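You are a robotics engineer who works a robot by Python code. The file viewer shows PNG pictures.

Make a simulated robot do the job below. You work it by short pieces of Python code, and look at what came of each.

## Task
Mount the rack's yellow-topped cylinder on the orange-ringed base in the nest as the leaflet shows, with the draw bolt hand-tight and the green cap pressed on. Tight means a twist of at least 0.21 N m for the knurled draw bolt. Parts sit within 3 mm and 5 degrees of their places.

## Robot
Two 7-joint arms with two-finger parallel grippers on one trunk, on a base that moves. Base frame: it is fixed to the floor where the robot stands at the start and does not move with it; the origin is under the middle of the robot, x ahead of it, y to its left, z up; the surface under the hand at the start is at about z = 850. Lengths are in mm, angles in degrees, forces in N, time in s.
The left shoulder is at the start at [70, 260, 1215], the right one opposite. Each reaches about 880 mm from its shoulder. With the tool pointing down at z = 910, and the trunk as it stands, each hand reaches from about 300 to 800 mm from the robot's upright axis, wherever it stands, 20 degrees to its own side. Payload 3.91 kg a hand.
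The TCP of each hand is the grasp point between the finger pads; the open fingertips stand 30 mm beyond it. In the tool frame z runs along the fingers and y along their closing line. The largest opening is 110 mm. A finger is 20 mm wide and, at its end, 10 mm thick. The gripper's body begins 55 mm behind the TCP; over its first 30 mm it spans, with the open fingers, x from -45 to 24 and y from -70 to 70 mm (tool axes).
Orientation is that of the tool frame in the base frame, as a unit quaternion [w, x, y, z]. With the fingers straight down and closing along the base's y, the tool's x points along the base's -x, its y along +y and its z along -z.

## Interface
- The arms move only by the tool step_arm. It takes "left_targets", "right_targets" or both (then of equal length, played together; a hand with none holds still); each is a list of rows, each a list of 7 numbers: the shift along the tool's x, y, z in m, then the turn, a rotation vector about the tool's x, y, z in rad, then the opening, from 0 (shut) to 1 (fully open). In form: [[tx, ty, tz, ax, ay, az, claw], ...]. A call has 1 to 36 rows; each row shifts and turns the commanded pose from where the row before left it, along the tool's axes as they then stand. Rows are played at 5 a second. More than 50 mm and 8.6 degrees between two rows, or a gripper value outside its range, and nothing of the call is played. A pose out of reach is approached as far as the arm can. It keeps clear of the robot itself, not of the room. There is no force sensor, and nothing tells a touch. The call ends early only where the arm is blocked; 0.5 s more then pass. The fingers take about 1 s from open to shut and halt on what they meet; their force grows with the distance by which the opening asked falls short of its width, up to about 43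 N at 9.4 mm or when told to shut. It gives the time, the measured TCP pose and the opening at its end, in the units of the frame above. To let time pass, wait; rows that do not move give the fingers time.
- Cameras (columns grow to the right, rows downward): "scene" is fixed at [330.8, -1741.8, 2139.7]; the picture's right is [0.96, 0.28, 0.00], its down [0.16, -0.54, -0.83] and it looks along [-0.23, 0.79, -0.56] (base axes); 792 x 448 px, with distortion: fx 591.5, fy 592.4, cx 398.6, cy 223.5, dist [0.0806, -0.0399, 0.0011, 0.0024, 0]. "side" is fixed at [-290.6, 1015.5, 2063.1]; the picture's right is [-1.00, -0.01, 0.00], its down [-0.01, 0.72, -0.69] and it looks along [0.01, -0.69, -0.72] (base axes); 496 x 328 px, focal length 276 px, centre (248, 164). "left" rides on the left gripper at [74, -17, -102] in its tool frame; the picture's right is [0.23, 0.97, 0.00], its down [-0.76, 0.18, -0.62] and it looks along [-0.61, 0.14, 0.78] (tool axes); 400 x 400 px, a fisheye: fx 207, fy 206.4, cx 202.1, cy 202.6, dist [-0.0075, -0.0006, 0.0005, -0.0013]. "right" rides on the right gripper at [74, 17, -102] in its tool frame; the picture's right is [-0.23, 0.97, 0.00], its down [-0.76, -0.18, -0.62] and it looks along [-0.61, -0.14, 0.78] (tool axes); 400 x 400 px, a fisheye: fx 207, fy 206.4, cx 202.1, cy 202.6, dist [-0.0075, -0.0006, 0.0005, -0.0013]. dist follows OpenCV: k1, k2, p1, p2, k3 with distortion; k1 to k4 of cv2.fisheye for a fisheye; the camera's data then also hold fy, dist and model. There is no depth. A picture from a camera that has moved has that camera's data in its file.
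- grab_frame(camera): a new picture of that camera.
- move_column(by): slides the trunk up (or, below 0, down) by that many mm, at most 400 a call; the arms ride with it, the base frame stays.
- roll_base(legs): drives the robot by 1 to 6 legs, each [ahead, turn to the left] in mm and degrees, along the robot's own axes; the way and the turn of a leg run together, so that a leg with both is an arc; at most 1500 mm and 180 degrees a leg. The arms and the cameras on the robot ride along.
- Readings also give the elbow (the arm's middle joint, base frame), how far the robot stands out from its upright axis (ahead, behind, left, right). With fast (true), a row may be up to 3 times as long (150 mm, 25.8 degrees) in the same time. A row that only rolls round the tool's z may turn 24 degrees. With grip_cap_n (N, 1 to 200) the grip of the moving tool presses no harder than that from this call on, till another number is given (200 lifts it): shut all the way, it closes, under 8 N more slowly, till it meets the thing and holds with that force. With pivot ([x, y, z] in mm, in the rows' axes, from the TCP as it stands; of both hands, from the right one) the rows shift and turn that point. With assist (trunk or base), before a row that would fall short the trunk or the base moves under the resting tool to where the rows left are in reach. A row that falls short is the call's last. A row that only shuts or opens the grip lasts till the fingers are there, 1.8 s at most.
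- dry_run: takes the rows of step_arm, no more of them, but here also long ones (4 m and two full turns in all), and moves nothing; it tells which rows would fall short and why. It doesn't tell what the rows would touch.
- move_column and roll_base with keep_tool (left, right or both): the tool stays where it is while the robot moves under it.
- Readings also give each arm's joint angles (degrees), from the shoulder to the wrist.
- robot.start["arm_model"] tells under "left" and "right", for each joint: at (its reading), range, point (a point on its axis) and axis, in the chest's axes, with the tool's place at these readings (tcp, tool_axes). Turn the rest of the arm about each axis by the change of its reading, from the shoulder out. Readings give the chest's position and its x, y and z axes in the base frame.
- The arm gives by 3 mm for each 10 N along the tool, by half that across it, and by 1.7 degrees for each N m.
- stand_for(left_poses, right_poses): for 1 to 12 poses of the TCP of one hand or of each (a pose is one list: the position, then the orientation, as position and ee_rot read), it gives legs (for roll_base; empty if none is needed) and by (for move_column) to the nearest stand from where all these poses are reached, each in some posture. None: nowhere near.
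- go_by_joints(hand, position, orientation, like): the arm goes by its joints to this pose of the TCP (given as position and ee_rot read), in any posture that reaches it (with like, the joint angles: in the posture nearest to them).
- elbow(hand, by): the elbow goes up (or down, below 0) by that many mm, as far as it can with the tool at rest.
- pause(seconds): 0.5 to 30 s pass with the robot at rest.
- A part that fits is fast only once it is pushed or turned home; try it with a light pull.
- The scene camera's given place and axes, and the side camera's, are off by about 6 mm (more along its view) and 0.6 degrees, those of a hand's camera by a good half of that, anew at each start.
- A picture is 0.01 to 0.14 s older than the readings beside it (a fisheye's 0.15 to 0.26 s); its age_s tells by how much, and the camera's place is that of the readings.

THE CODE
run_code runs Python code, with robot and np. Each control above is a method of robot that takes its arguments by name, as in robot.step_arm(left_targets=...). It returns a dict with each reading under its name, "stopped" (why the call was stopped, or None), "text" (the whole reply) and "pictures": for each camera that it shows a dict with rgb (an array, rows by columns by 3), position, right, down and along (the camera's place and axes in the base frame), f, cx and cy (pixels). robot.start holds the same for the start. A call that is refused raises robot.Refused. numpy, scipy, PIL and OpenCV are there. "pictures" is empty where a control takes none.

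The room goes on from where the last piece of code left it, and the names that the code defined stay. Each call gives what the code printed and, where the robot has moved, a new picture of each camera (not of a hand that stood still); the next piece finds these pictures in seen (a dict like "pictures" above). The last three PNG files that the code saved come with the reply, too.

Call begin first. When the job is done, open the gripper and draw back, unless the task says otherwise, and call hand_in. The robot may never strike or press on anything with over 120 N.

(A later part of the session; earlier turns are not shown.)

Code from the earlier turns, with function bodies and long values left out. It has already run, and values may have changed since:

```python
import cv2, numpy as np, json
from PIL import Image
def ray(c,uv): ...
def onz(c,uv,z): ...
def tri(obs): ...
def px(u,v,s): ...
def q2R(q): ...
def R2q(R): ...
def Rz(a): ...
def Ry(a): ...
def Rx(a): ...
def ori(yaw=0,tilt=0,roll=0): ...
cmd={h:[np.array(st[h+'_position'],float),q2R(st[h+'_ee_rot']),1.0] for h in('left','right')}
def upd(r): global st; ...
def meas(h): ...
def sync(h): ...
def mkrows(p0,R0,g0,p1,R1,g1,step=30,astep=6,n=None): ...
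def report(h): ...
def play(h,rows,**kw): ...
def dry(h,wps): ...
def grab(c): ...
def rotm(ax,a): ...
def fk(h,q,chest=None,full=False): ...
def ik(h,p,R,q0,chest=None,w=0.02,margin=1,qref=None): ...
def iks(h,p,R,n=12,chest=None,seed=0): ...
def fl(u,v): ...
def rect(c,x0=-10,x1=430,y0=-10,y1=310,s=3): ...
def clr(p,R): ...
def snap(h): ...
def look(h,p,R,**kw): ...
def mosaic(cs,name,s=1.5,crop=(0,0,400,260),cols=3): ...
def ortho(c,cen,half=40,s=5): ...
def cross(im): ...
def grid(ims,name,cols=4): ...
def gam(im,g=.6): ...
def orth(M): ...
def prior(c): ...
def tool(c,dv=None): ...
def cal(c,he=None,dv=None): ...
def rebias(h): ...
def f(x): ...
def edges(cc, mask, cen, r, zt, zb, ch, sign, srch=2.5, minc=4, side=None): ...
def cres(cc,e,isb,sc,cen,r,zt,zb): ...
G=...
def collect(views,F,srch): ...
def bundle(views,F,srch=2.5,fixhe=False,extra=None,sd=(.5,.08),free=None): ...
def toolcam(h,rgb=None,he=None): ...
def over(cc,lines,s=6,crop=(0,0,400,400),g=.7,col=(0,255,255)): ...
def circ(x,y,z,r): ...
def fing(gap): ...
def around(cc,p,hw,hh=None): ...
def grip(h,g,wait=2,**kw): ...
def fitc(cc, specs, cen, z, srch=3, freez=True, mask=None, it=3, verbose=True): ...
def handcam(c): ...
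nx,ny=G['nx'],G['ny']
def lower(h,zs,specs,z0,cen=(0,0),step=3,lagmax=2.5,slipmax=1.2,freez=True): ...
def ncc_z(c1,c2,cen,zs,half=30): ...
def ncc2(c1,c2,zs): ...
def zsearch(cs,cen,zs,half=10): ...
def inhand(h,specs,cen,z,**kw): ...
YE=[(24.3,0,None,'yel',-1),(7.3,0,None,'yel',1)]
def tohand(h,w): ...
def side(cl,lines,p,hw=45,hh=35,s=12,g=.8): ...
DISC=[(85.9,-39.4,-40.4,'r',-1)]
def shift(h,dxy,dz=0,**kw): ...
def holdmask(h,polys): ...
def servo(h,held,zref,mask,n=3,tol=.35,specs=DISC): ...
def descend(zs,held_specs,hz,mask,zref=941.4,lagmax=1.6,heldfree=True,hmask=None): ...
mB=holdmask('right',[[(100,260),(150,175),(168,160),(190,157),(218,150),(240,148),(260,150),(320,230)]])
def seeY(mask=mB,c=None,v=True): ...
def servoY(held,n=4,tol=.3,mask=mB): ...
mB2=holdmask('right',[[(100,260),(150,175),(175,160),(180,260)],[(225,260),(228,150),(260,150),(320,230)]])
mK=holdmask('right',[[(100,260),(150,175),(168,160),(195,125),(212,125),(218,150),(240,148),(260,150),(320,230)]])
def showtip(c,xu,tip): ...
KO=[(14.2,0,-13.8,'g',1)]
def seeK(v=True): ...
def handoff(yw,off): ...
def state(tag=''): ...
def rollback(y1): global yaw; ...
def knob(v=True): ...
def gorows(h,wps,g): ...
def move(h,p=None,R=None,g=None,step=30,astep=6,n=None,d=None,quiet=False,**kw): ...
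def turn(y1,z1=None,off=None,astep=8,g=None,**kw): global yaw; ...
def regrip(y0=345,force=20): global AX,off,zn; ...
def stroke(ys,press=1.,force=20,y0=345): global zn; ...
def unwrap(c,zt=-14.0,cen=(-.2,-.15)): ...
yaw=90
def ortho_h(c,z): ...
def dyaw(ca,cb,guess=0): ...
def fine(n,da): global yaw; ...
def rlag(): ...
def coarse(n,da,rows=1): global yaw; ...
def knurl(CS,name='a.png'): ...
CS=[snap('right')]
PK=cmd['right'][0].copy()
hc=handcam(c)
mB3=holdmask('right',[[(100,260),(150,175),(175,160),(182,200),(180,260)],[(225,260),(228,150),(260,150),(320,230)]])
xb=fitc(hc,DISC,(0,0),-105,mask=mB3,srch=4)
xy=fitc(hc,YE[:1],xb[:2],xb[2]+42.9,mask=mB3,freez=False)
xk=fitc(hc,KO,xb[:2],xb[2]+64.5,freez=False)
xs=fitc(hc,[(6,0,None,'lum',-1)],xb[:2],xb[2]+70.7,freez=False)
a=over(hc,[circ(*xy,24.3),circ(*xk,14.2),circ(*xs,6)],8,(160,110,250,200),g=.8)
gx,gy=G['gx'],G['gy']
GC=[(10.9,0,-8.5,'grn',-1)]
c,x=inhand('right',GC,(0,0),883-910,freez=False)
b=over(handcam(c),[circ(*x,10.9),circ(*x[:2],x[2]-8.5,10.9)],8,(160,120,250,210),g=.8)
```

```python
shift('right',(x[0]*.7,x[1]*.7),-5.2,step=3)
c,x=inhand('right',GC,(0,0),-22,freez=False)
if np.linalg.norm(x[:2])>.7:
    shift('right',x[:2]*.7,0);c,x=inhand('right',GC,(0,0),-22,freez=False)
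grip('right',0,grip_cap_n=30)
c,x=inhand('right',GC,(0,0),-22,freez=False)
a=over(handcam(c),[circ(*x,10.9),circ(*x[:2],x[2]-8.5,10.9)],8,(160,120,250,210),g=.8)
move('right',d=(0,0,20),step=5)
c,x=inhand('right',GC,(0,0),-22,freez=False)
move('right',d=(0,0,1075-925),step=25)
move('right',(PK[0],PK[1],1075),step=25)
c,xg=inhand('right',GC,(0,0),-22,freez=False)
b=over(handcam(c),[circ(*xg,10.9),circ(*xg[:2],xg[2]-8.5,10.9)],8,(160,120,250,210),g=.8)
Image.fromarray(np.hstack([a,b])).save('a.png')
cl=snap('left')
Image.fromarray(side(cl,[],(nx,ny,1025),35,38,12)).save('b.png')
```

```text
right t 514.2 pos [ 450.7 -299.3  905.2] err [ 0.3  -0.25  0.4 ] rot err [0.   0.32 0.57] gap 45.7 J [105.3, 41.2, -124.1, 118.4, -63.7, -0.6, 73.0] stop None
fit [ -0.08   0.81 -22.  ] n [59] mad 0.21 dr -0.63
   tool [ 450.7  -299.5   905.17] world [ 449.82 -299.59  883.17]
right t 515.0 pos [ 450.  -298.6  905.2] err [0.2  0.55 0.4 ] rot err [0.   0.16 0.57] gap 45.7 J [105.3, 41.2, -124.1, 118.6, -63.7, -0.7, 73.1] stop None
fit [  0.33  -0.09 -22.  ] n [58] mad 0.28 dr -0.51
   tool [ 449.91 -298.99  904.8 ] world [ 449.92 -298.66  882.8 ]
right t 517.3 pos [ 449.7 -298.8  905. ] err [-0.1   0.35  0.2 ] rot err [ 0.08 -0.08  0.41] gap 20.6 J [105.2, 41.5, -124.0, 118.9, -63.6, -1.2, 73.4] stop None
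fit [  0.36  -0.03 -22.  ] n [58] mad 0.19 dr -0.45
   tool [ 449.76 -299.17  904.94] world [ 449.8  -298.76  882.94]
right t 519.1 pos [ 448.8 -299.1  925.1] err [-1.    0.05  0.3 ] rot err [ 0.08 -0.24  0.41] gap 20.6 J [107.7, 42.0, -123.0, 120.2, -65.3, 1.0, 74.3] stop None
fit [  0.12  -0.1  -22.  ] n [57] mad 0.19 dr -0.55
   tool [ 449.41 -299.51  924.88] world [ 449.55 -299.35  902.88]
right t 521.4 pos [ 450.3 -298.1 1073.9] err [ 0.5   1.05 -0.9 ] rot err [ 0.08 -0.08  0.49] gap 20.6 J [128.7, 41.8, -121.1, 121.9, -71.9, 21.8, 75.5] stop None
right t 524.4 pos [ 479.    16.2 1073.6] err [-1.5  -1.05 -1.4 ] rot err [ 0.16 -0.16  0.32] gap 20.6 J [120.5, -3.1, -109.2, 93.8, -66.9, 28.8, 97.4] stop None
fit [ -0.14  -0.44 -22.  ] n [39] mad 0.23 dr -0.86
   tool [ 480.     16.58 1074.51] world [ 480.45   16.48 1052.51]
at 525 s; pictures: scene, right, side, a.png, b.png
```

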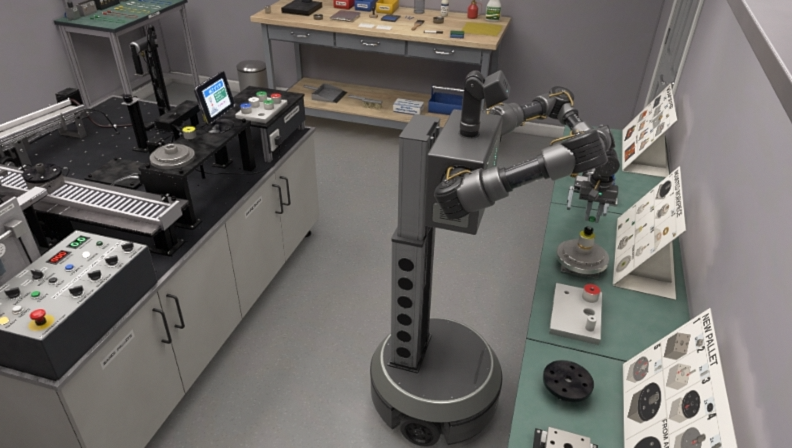

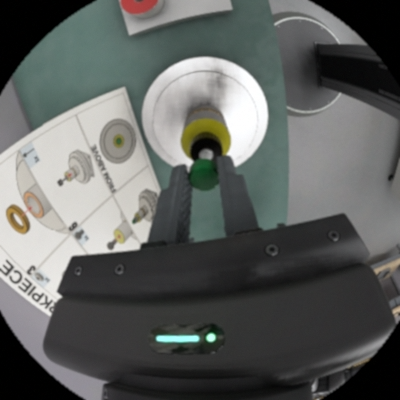

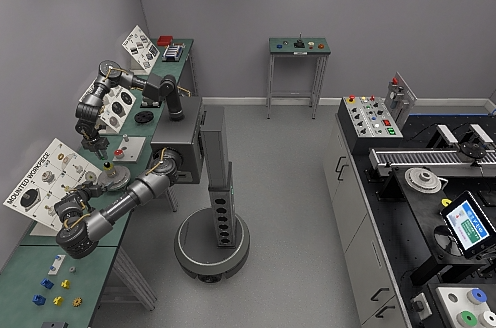

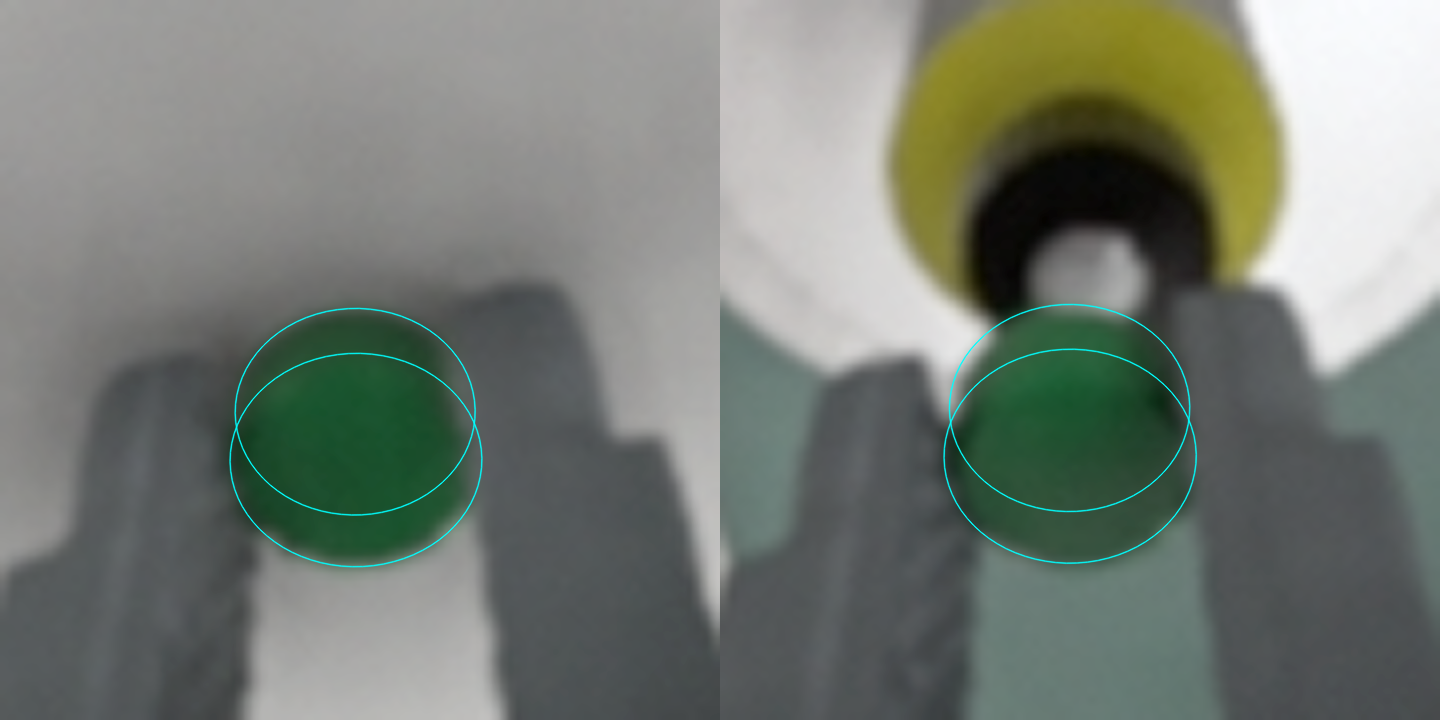

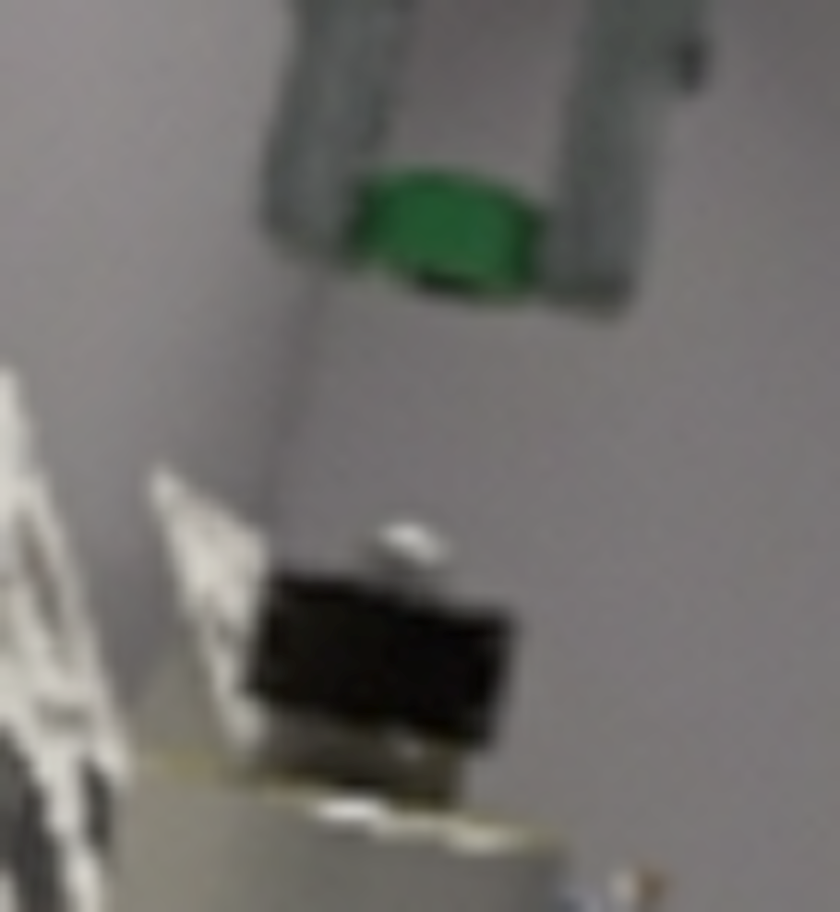

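```python
def seeC(v=True):
    c=snap('right');hc=handcam(c);z=cmd['right'][0][2]
    xb=fitc(hc,DISC,(0,0),941.3-z,mask=mB,srch=4,verbose=False)
    xg=fitc(hc,GC,(.2,-.15),-22,freez=False,verbose=False)
    if v: print('z %.1f'%z,'tcp',c['tcp'],'base',xb,'lag %.1f'%(941.3-z-xb[2]),'cap',xg[:2],'gap',c['gap'])
    return c,xb,xg
tg=np.array([-.45,-.35])
c,xb,xg=seeC();shift('right',(xb[:2]-tg)*.7,-28,step=7)
for i in range(5):
    c,xb,xg=seeC();e=xb[:2]-tg
    if np.linalg.norm(e)<.3: break
    if i<4: shift('right',e*.6,0,quiet=True)
hc=handcam(c);xk=np.array([xb[0]+.65,xb[1]+.2,xb[2]+64.5])
Image.fromarray(np.hstack([over(hc,[circ(*xk,14.2),circ(*xk[:2],xk[2]-13.8,14.2),circ(.2,-.15,-22,10.4)],8,(160,120,250,210),g=.7),over(hc,[],8,(160,120,250,210),g=.7)])).save('a.png')
cl=snap('left')
Image.fromarray(side(cl,[],(nx,ny,1008),28,25,16)).save('b.png')
```

```text
z 1075.0 tcp [ 479.5   15.9 1073.7] base [   1.24    2.25 -132.17] lag -1.5 cap [ 0.06 -0.26] gap 20.6
right t 527.4 pos [ 476.6   18.1 1047.2] err [-2.1  -0.35  0.2 ] rot err [ 0.16 -0.    0.32] gap 20.6 J [118.2, -3.7, -110.9, 95.2, -64.6, 25.9, 99.2] stop None
z 1047.0 tcp [ 476.6   18.4 1047. ] base [  -0.55   -0.89 -105.22] lag -0.5 cap [-1.47 -0.29] gap 20.6
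z 1047.0 tcp [ 476.6   18.4 1047. ] base [  -0.56   -0.91 -105.21] lag -0.5 cap [-0.82 -0.15] gap 20.6
z 1047.0 tcp [ 476.6   18.4 1047. ] base [  -0.57   -0.88 -105.25] lag -0.5 cap [-1.57 -0.35] gap 20.6
z 1047.0 tcp [ 476.9   18.6 1047.3] base [  -0.97    0.25 -105.07] lag -0.6 cap [-1.12 -0.26] gap 20.6
z 1047.0 tcp [ 476.    19.3 1046.8] base [  -0.93   -0.58 -104.84] lag -0.9 cap [-1.36 -0.43] gap 20.6
at 532 s; pictures: scene, right, side, a.png, b.png
```

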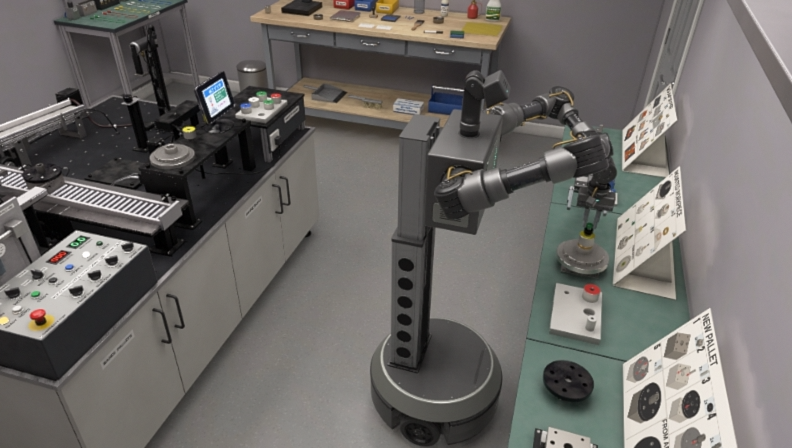

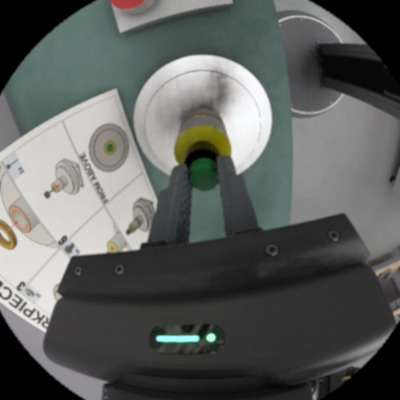

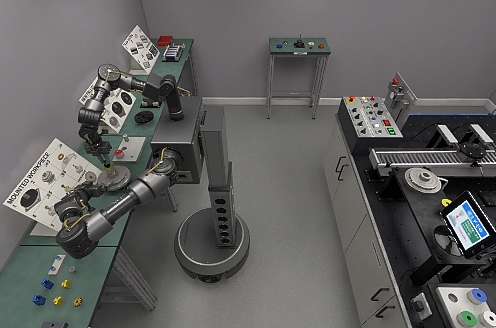

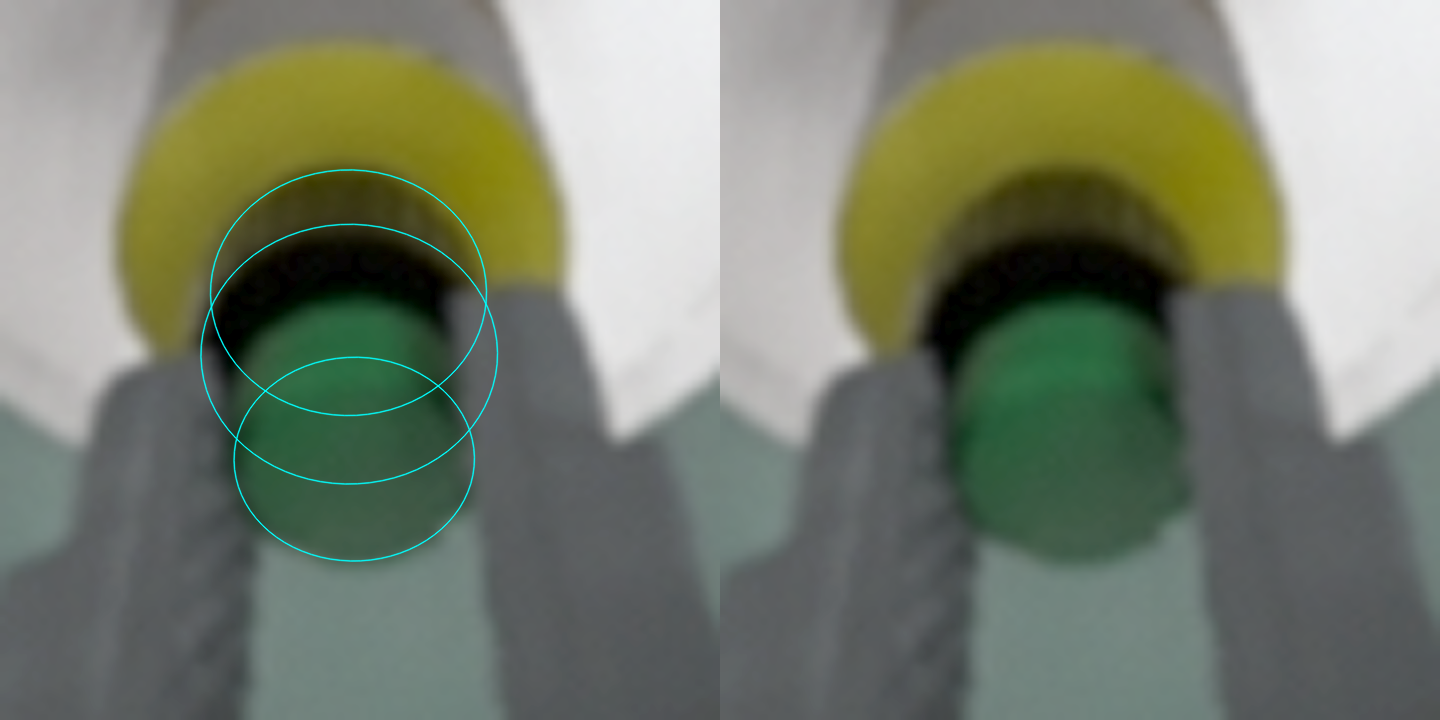

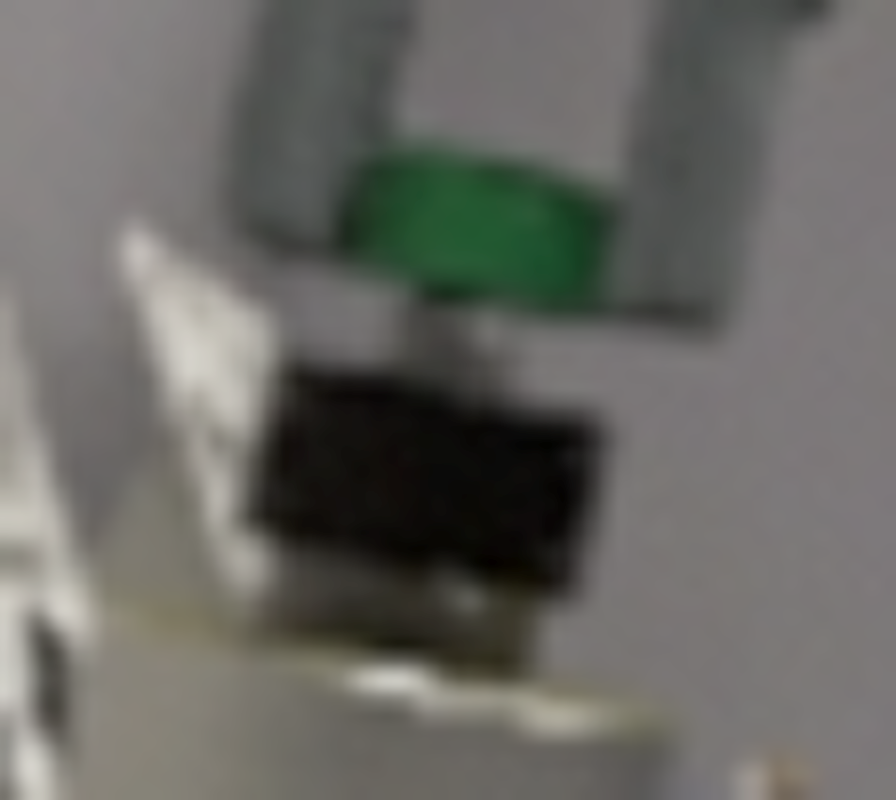

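```python
for z in np.arange(1046,1034.9,-1):
    p=cmd['right'][0].copy();p[2]=z;move('right',p,quiet=True)
    c,xb,xg=seeC();lag=941.3-z-xb[2]
    e=xb[:2]-tg
    if z>1044.5 and np.linalg.norm(e)>.4: shift('right',e*.5,0,quiet=True)
    if lag>3: break
cl=snap('left')
Image.fromarray(side(cl,[],(nx,ny,1008),28,25,16)).save('b.png')
```

```text
z 1046.0 tcp [ 478.2   18.4 1045.4] base [  -1.1   -0.4 -103.6] lag -1.1 cap [-1.26 -0.14] gap 20.6
z 1045.0 tcp [ 477.9   18.4 1044.4] base [  -0.35    0.04 -102.58] lag -1.1 cap [-1.06 -0.02] gap 20.6
z 1044.0 tcp [ 476.4   18.8 1044.4] base [  -0.54    0.23 -101.26] lag -1.4 cap [-0.96 -0.  ] gap 20.6
z 1043.0 tcp [ 477.9   18.6 1042.7] base [  -0.07    0.53 -100.18] lag -1.5 cap [-0.87 -0.15] gap 20.6
z 1042.0 tcp [ 477.9   18.6 1042.7] base [  -0.04    0.49 -100.15] lag -0.5 cap [-0.61 -0.1 ] gap 20.6
z 1041.0 tcp [ 476.8   18.8 1041.3] base [ -0.2    0.68 -98.88] lag -0.8 cap [-0.6   0.02] gap 20.6
z 1040.0 tcp [ 478.3   17.8 1039. ] base [ -0.35   0.78 -97.67] lag -1.0 cap [-0.82  0.04] gap 20.6
z 1039.0 tcp [ 478.3   17.8 1039. ] base [ -0.34   0.77 -97.68] lag -0.0 cap [-0.38  0.18] gap 20.6
z 1038.0 tcp [ 477.6   17.7 1039.5] base [ -0.34   0.26 -97.08] lag 0.4 cap [-0.29  0.28] gap 20.6
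z 1037.0 tcp [ 477.6   17.8 1039.5] base [ -0.41   0.49 -97.13] lag 1.4 cap [-0.71 -0.35] gap 20.6
z 1036.0 tcp [ 477.6   17.8 1039.4] base [ -0.5    0.51 -97.09] lag 2.4 cap [-0.69  0.1 ] gap 20.6
z 1035.0 tcp [ 477.6   17.9 1039.4] base [ -0.49   0.66 -97.04] lag 3.3 cap [-1.08 -0.07] gap 20.6
at 544 s; pictures: scene, right, side, b.png
```

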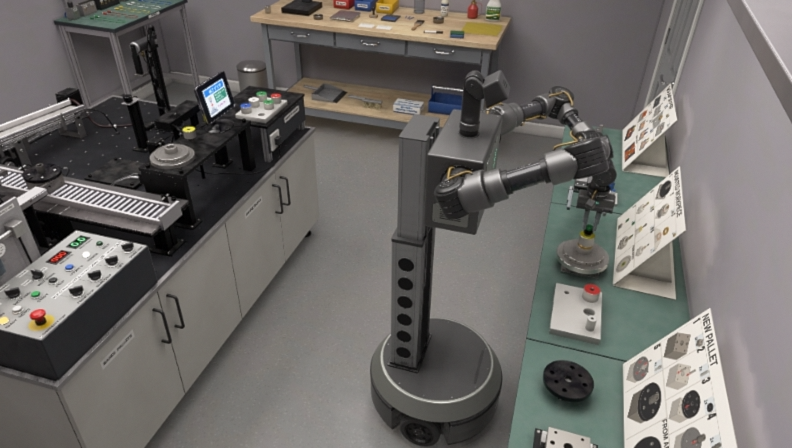

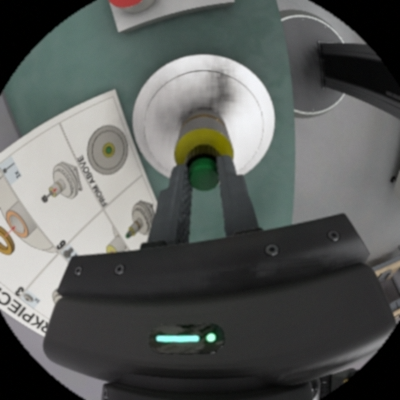

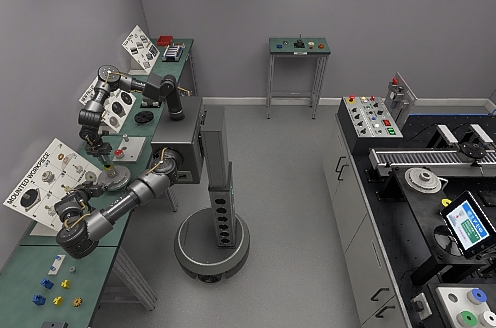

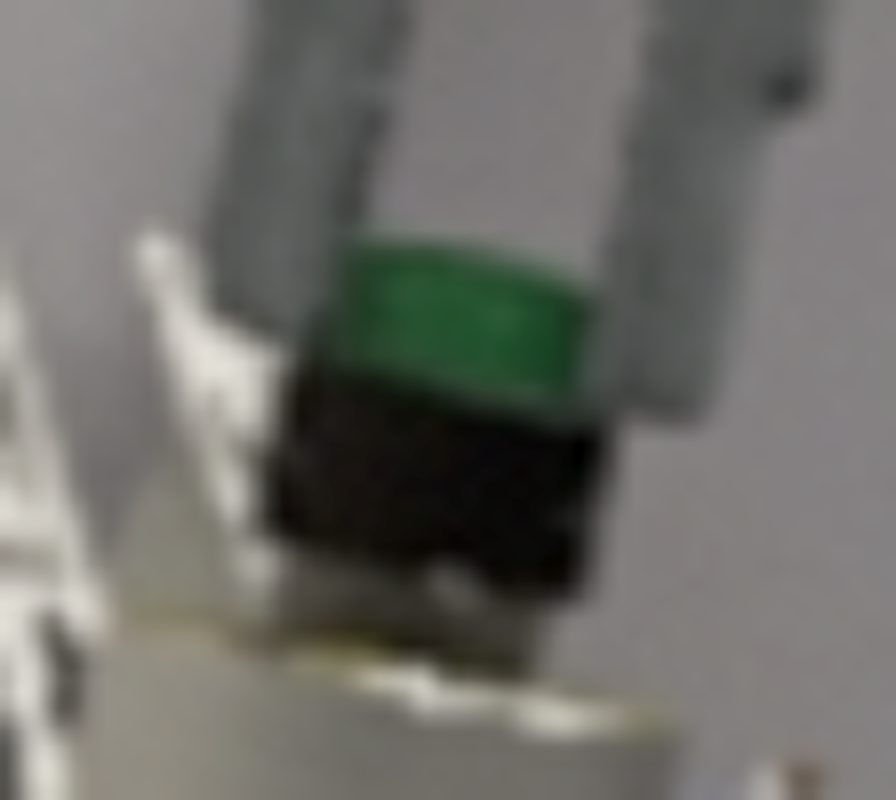

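```python
play('right',[[0,0,0,0,0,0,0.]]*2,grip_cap_n=200)
CC=[]
for z in np.arange(1034,1027.9,-1):
    p=cmd['right'][0].copy();p[2]=z;move('right',p,quiet=True)
    c,xb,xg=seeC();CC.append(c)
cl=snap('left')
Image.fromarray(side(cl,[],(nx,ny,1008),28,25,16)).save('b.png')
grid([over(handcam(k),[circ(.2,-.15,-22,10.4)],7,(170,135,240,205),g=.7) for k in(CC[0],CC[3],CC[-1])],'a.png',3)
```

```text
z 1034.0 tcp [ 477.5   17.8 1039.3] base [ -0.77   1.16 -97.05] lag 4.3 cap [-0.41  0.04] gap 20.5
z 1033.0 tcp [ 477.6   17.8 1039.2] base [ -0.77   1.01 -96.95] lag 5.3 cap [-0.99 -0.18] gap 20.5
z 1032.0 tcp [ 477.5   17.8 1039.2] base [ -0.51   0.97 -96.86] lag 6.2 cap [-0.7  -0.53] gap 20.5
z 1031.0 tcp [ 477.5   17.8 1039.2] base [ -0.52   0.93 -96.89] lag 7.2 cap [-0.74 -0.3 ] gap 20.5
z 1030.0 tcp [ 477.5   17.8 1039.1] base [ -0.58   1.08 -96.81] lag 8.1 cap [-0.22 -0.14] gap 20.5
z 1029.0 tcp [ 477.5   17.8 1039. ] base [ -0.64   1.24 -96.76] lag 9.1 cap [-0.    0.09] gap 20.5
z 1028.0 tcp [ 477.5   17.7 1039. ] base [ -0.7    1.31 -96.67] lag 10.0 cap [0.19 0.33] gap 20.5
at 551 s; pictures: scene, side, b.png, a.png
```

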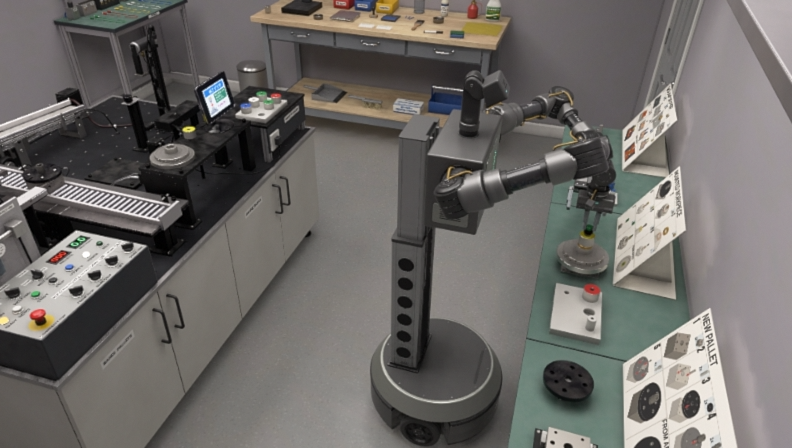

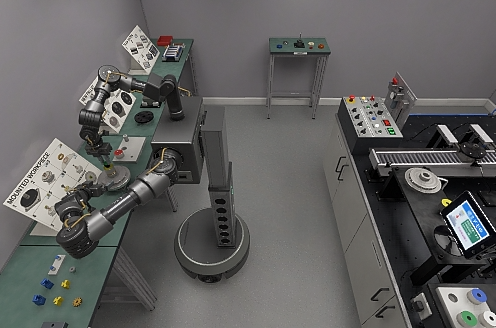

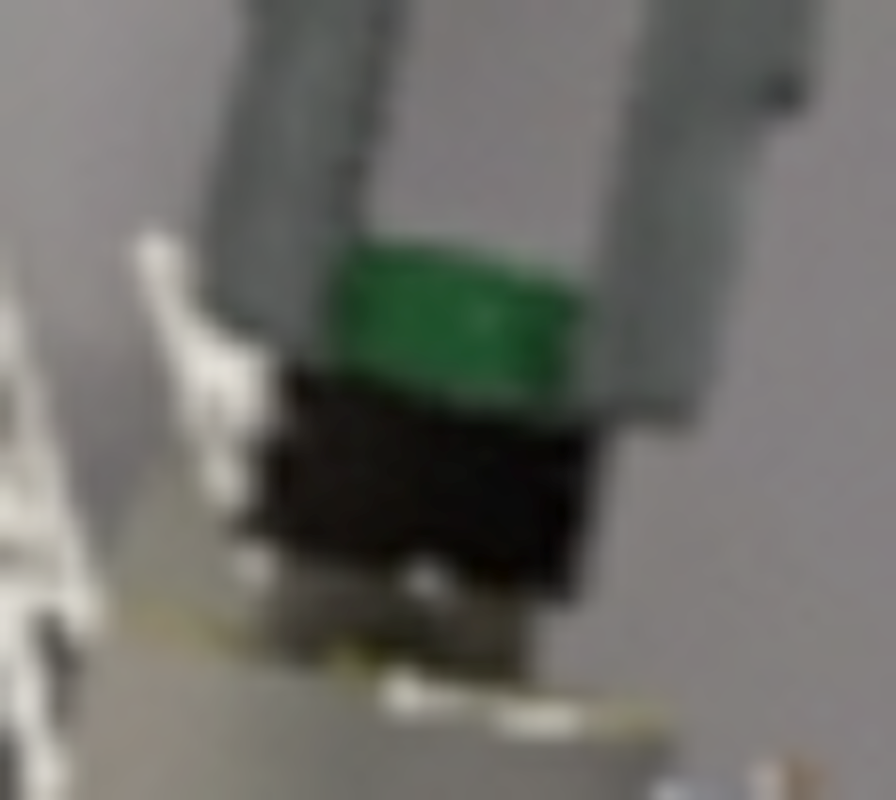

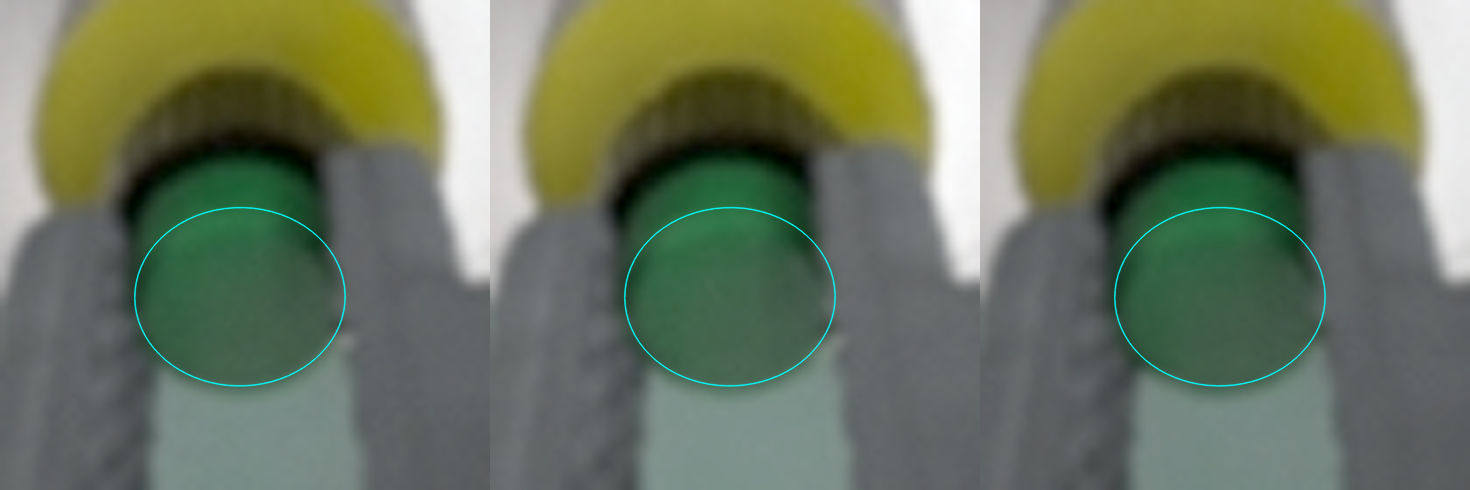

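```python
CC=[]
for z in (1033,1037,1039,1040,1040.8,1041.6):
    p=cmd['right'][0].copy();p[2]=z;move('right',p,step=2,quiet=True)
    c,xb,xg=seeC();CC.append(c)
cl=snap('left')
Image.fromarray(side(cl,[],(nx,ny,1008),28,25,16)).save('b.png')
grid([over(handcam(k),[circ(.2,-.15,-22,10.4)],7,(170,135,240,205),g=.7) for k in(CC[0],CC[2],CC[-1])],'a.png',3)
```

```text
z 1033.0 tcp [ 477.5   17.7 1039. ] base [ -0.72   1.09 -96.62] lag 4.9 cap [0.01 0.21] gap 20.5
z 1037.0 tcp [ 477.6   17.6 1039.2] base [ -0.46   0.76 -96.92] lag 1.2 cap [0.28 0.23] gap 20.5
z 1039.0 tcp [ 477.6   17.7 1039.2] base [ -0.26   0.66 -96.93] lag -0.8 cap [0.09 0.22] gap 20.5
z 1040.0 tcp [ 477.6   17.6 1039.2] base [ -0.41   0.78 -96.89] lag -1.8 cap [0.16 0.1 ] gap 20.5
z 1040.8 tcp [ 477.6   17.6 1039.2] base [ -0.42   0.76 -96.89] lag -2.6 cap [ 0.08 -0.06] gap 20.5
z 1041.6 tcp [ 476.6   17.8 1041.3] base [  -0.56    0.36 -100.3 ] lag 0.0 cap [-0.66  0.01] gap 20.5
at 558 s; pictures: scene, right, side, b.png, a.png
```

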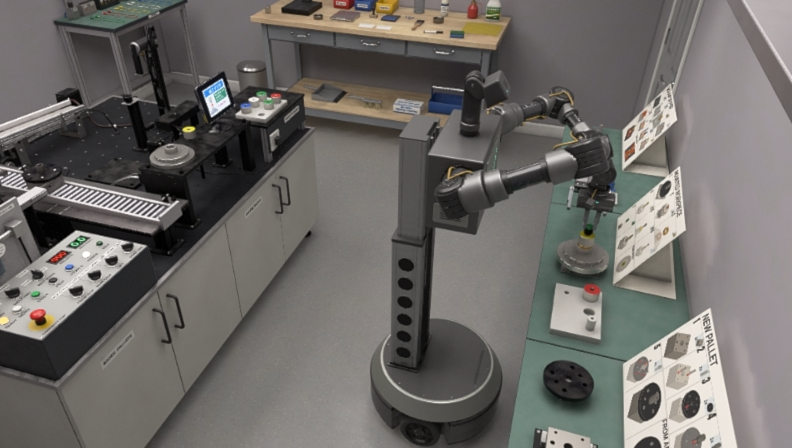

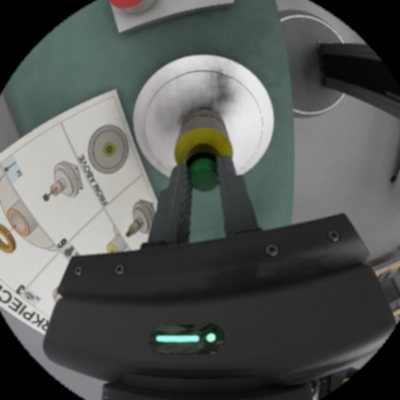

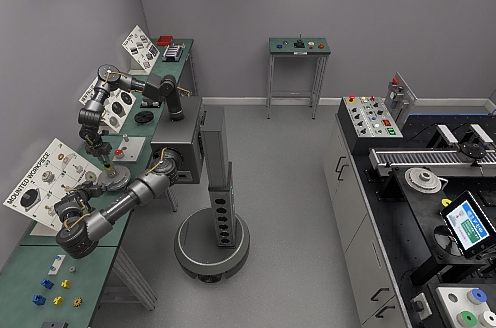

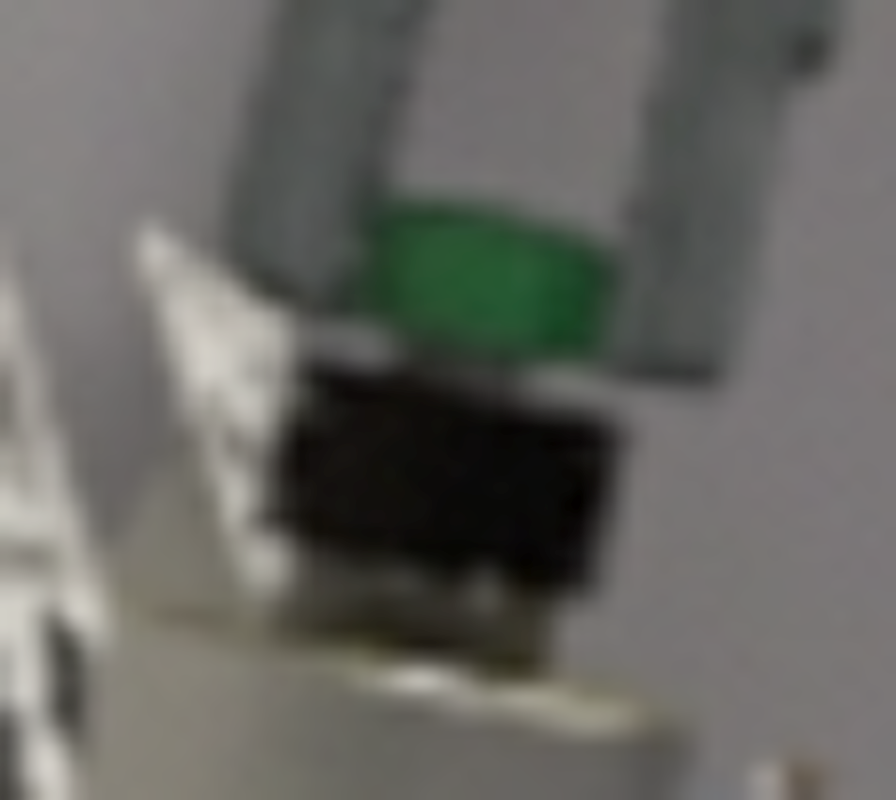

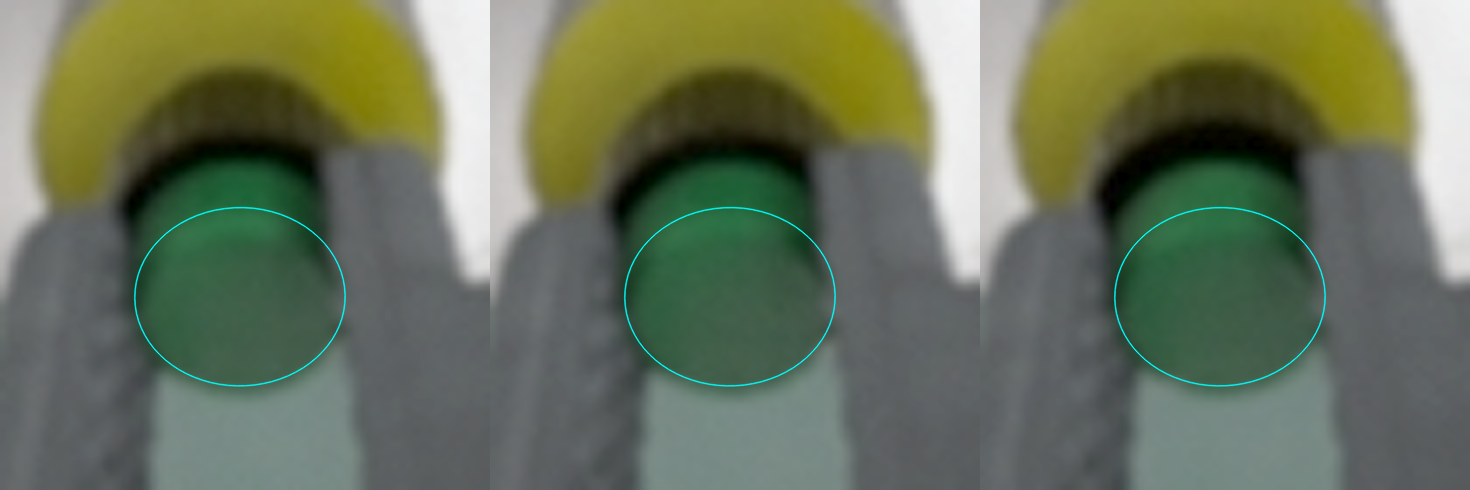

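```python
shift('right',(0,.4),0,quiet=True)
for z in (1040,1038.5,1037,1035,1032,1029,1033,1037):
    p=cmd['right'][0].copy();p[2]=z;move('right',p,step=2,quiet=True)
    c,xb,xg=seeC()
play('right',[[0,0,0,0,0,0,45/110]]*2);cmd['right'][2]=45/110
c,xb,xg=seeC()
PC=cmd['right'][0].copy()
move('right',d=(0,0,50),step=10)
move('right',(470,-150,1100))
move('left',(470,100,1025),step=20);move('left',(470,50,1025),step=10)
clc=snap('left')
Image.fromarray(side(clc,[],(nx,ny,1000),36,36,14,g=.7)).save('b.png')
```

```text
z 1040.0 tcp [ 478.    17.6 1039.8] base [ -0.06  -0.62 -98.35] lag -0.4 cap [0.19 0.14] gap 20.5
z 1038.5 tcp [ 478.3   18.1 1039.4] base [ -0.12  -0.54 -96.58] lag -0.6 cap [-0.57 -0.03] gap 20.5
z 1037.0 tcp [ 478.3   18.1 1039.3] base [ -0.18  -0.34 -96.6 ] lag 0.9 cap [0.17 0.12] gap 20.5
z 1035.0 tcp [ 478.2   18.1 1039.3] base [ -0.26  -0.24 -96.57] lag 2.9 cap [ 0.07 -0.11] gap 20.5
z 1032.0 tcp [ 478.2   18.1 1039.3] base [ -0.33  -0.2  -96.6 ] lag 5.9 cap [0.33 0.34] gap 20.5
z 1029.0 tcp [ 478.2   18.1 1039.3] base [ -0.35  -0.15 -96.56] lag 8.9 cap [0.43 0.32] gap 20.5
z 1033.0 tcp [ 478.3   18.2 1039.3] base [ -0.22  -0.36 -96.62] lag 4.9 cap [-0.1  -0.16] gap 20.5
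z 1037.0 tcp [ 478.5   18.3 1039.4] base [ -0.2   -0.68 -96.61] lag 0.9 cap [-1.11 -0.28] gap 20.5
z 1037.0 tcp [ 476.9   18.6 1037.5] base [ -0.52  -0.95 -95.38] lag -0.3 cap [ 0.13 -0.63] gap 44.5
right t 569.8 pos [ 477.3   17.5 1089.2] err [-1.3  -0.15  2.2 ] rot err [-0.08  0.08  0.24] gap 44.5 J [122.3, -3.3, -109.1, 93.3, -66.9, 31.2, 97.3] stop None
right t 571.6 pos [ 470.2 -151.4 1099.2] err [ 0.2  -1.45 -0.8 ] rot err [-0.08  0.08  0.24] gap 44.5 J [125.8, 21.1, -112.2, 113.2, -68.9, 27.3, 90.5] stop None
left t 572.9 pos [ 471.3   97.8 1025. ] err [ 1.3  -2.19  0.03] rot err [ 0.02  0.19 -0.31] gap 109.8 J [90.1, 49.3, -104.2, 117.2, -19.2, 17.1, 73.0] stop None
left t 574.2 pos [ 469.7   49.2 1025.1] err [-0.3  -0.82  0.08] rot err [ 0.02  0.19 -0.31] gap 109.8 J [89.0, 42.5, -103.5, 116.8, -18.0, 11.2, 75.9] stop None
at 575 s; pictures: scene, right, left, side, b.png
```

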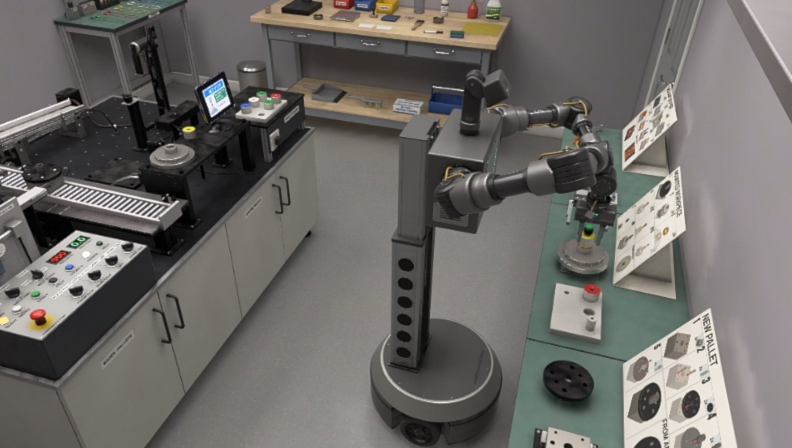

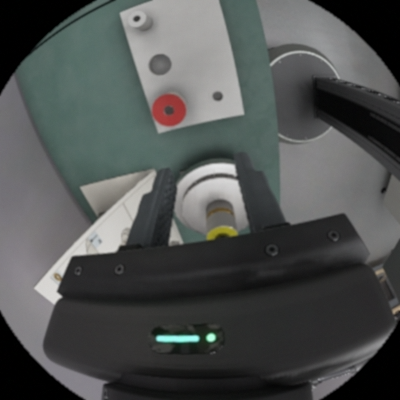

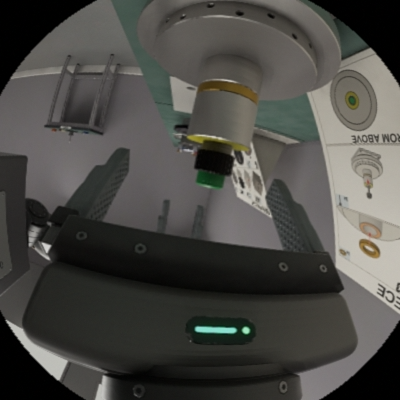

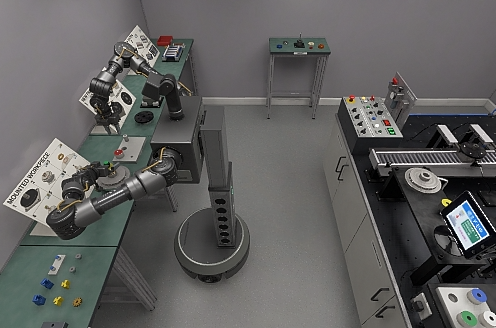

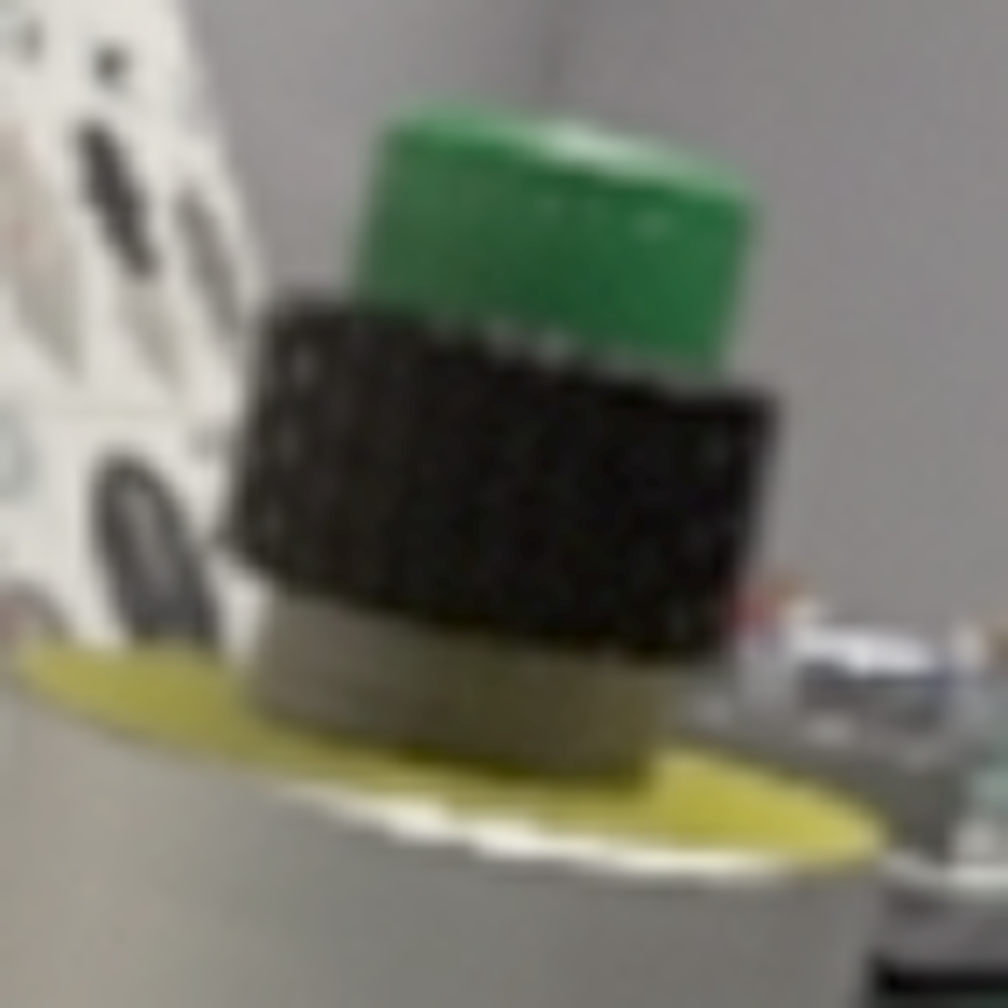

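```python
move('left',(465,165,1022),step=15)
move('right',(PC[0],PC[1],1090));move('right',(PC[0],PC[1],1050),step=15);move('right',(PC[0],PC[1],1040),step=5)
for i in range(4):
    c,xb,xg=seeC();e=xb[:2]-(-.3,-.1)
    if np.linalg.norm(e)<.4: break
    if i<3: shift('right',e*.6,0,quiet=True)
play('right',[[0,0,0,0,0,0,27/110]]*2);cmd['right'][2]=27/110
grip('right',0,wait=3,grip_cap_n=2);upd(robot.pause(seconds=1));report('right')
ims=[side(snap('left'),[],(nx,ny,1010),24,24,10)]
for k in range(3):
    move('right',d=(0,0,2),step=1,quiet=True);seeC();ims.append(side(snap('left'),[],(nx,ny,1010),24,24,10))
grid(ims,'b.png',2)
```

```text
left t 576.9 pos [ 465.4  164.7 1020.8] err [ 0.4  -0.27 -1.24] rot err [-0.05  0.12 -0.26] gap 109.8 J [92.6, 58.0, -108.1, 116.8, -19.7, 25.1, 68.1] stop None
right t 578.7 pos [ 477.7   15.6 1089.9] err [-0.9  -2.05 -0.1 ] rot err [0.   0.16 0.24] gap 44.5 J [122.2, -3.1, -108.8, 93.3, -67.3, 31.1, 97.0] stop None
right t 579.7 pos [ 477.2   17.5 1049.5] err [-1.4  -0.15 -0.5 ] rot err [0.   0.16 0.24] gap 44.5 J [117.8, -3.4, -110.0, 94.7, -66.0, 26.1, 98.5] stop None
right t 580.4 pos [ 477.    17.3 1041.2] err [-1.6  -0.35  1.2 ] rot err [-0.08  0.08  0.24] gap 44.5 J [116.8, -3.6, -110.4, 94.7, -65.7, 25.0, 98.6] stop None
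z 1040.0 tcp [ 476.8   17.3 1040.8] base [  0.43  -1.36 -97.84] lag -0.9 cap [ 0.26 -0.71] gap 44.5
z 1040.0 tcp [ 478.5   17.5 1040.1] base [ -0.07  -0.17 -97.86] lag -0.8 cap [-0.23  0.38] gap 44.5
right t 584.1 pos [ 478.2   17.8 1040.6] err [-1.2  -0.25  0.6 ] rot err [0.   0.16 0.24] gap 21.5 J [117.5, -4.0, -111.4, 94.6, -64.4, 25.7, 98.9] stop None
right t 585.1 pos [ 478.2   17.8 1040.6] err [-1.2  -0.25  0.6 ] rot err [0.   0.16 0.16] gap 21.5 J [117.5, -4.0, -111.4, 94.6, -64.4, 25.7, 98.9] stop None
z 1042.0 tcp [ 477.6   19.1 1041.2] base [ -0.25  -1.12 -98.7 ] lag -2.0 cap [-1.8   0.09] gap 21.3
z 1044.0 tcp [ 478.3   18.  1043.8] base [  -0.57   -0.17 -100.71] lag -2.0 cap [-2.81  0.33] gap 21.2
z 1046.0 tcp [ 477.4   18.6 1045.2] base [  -0.47   -0.17 -103.04] lag -1.7 cap [-4.04  0.72] gap 21.6
at 590 s; pictures: scene, right, left, side, b.png
```

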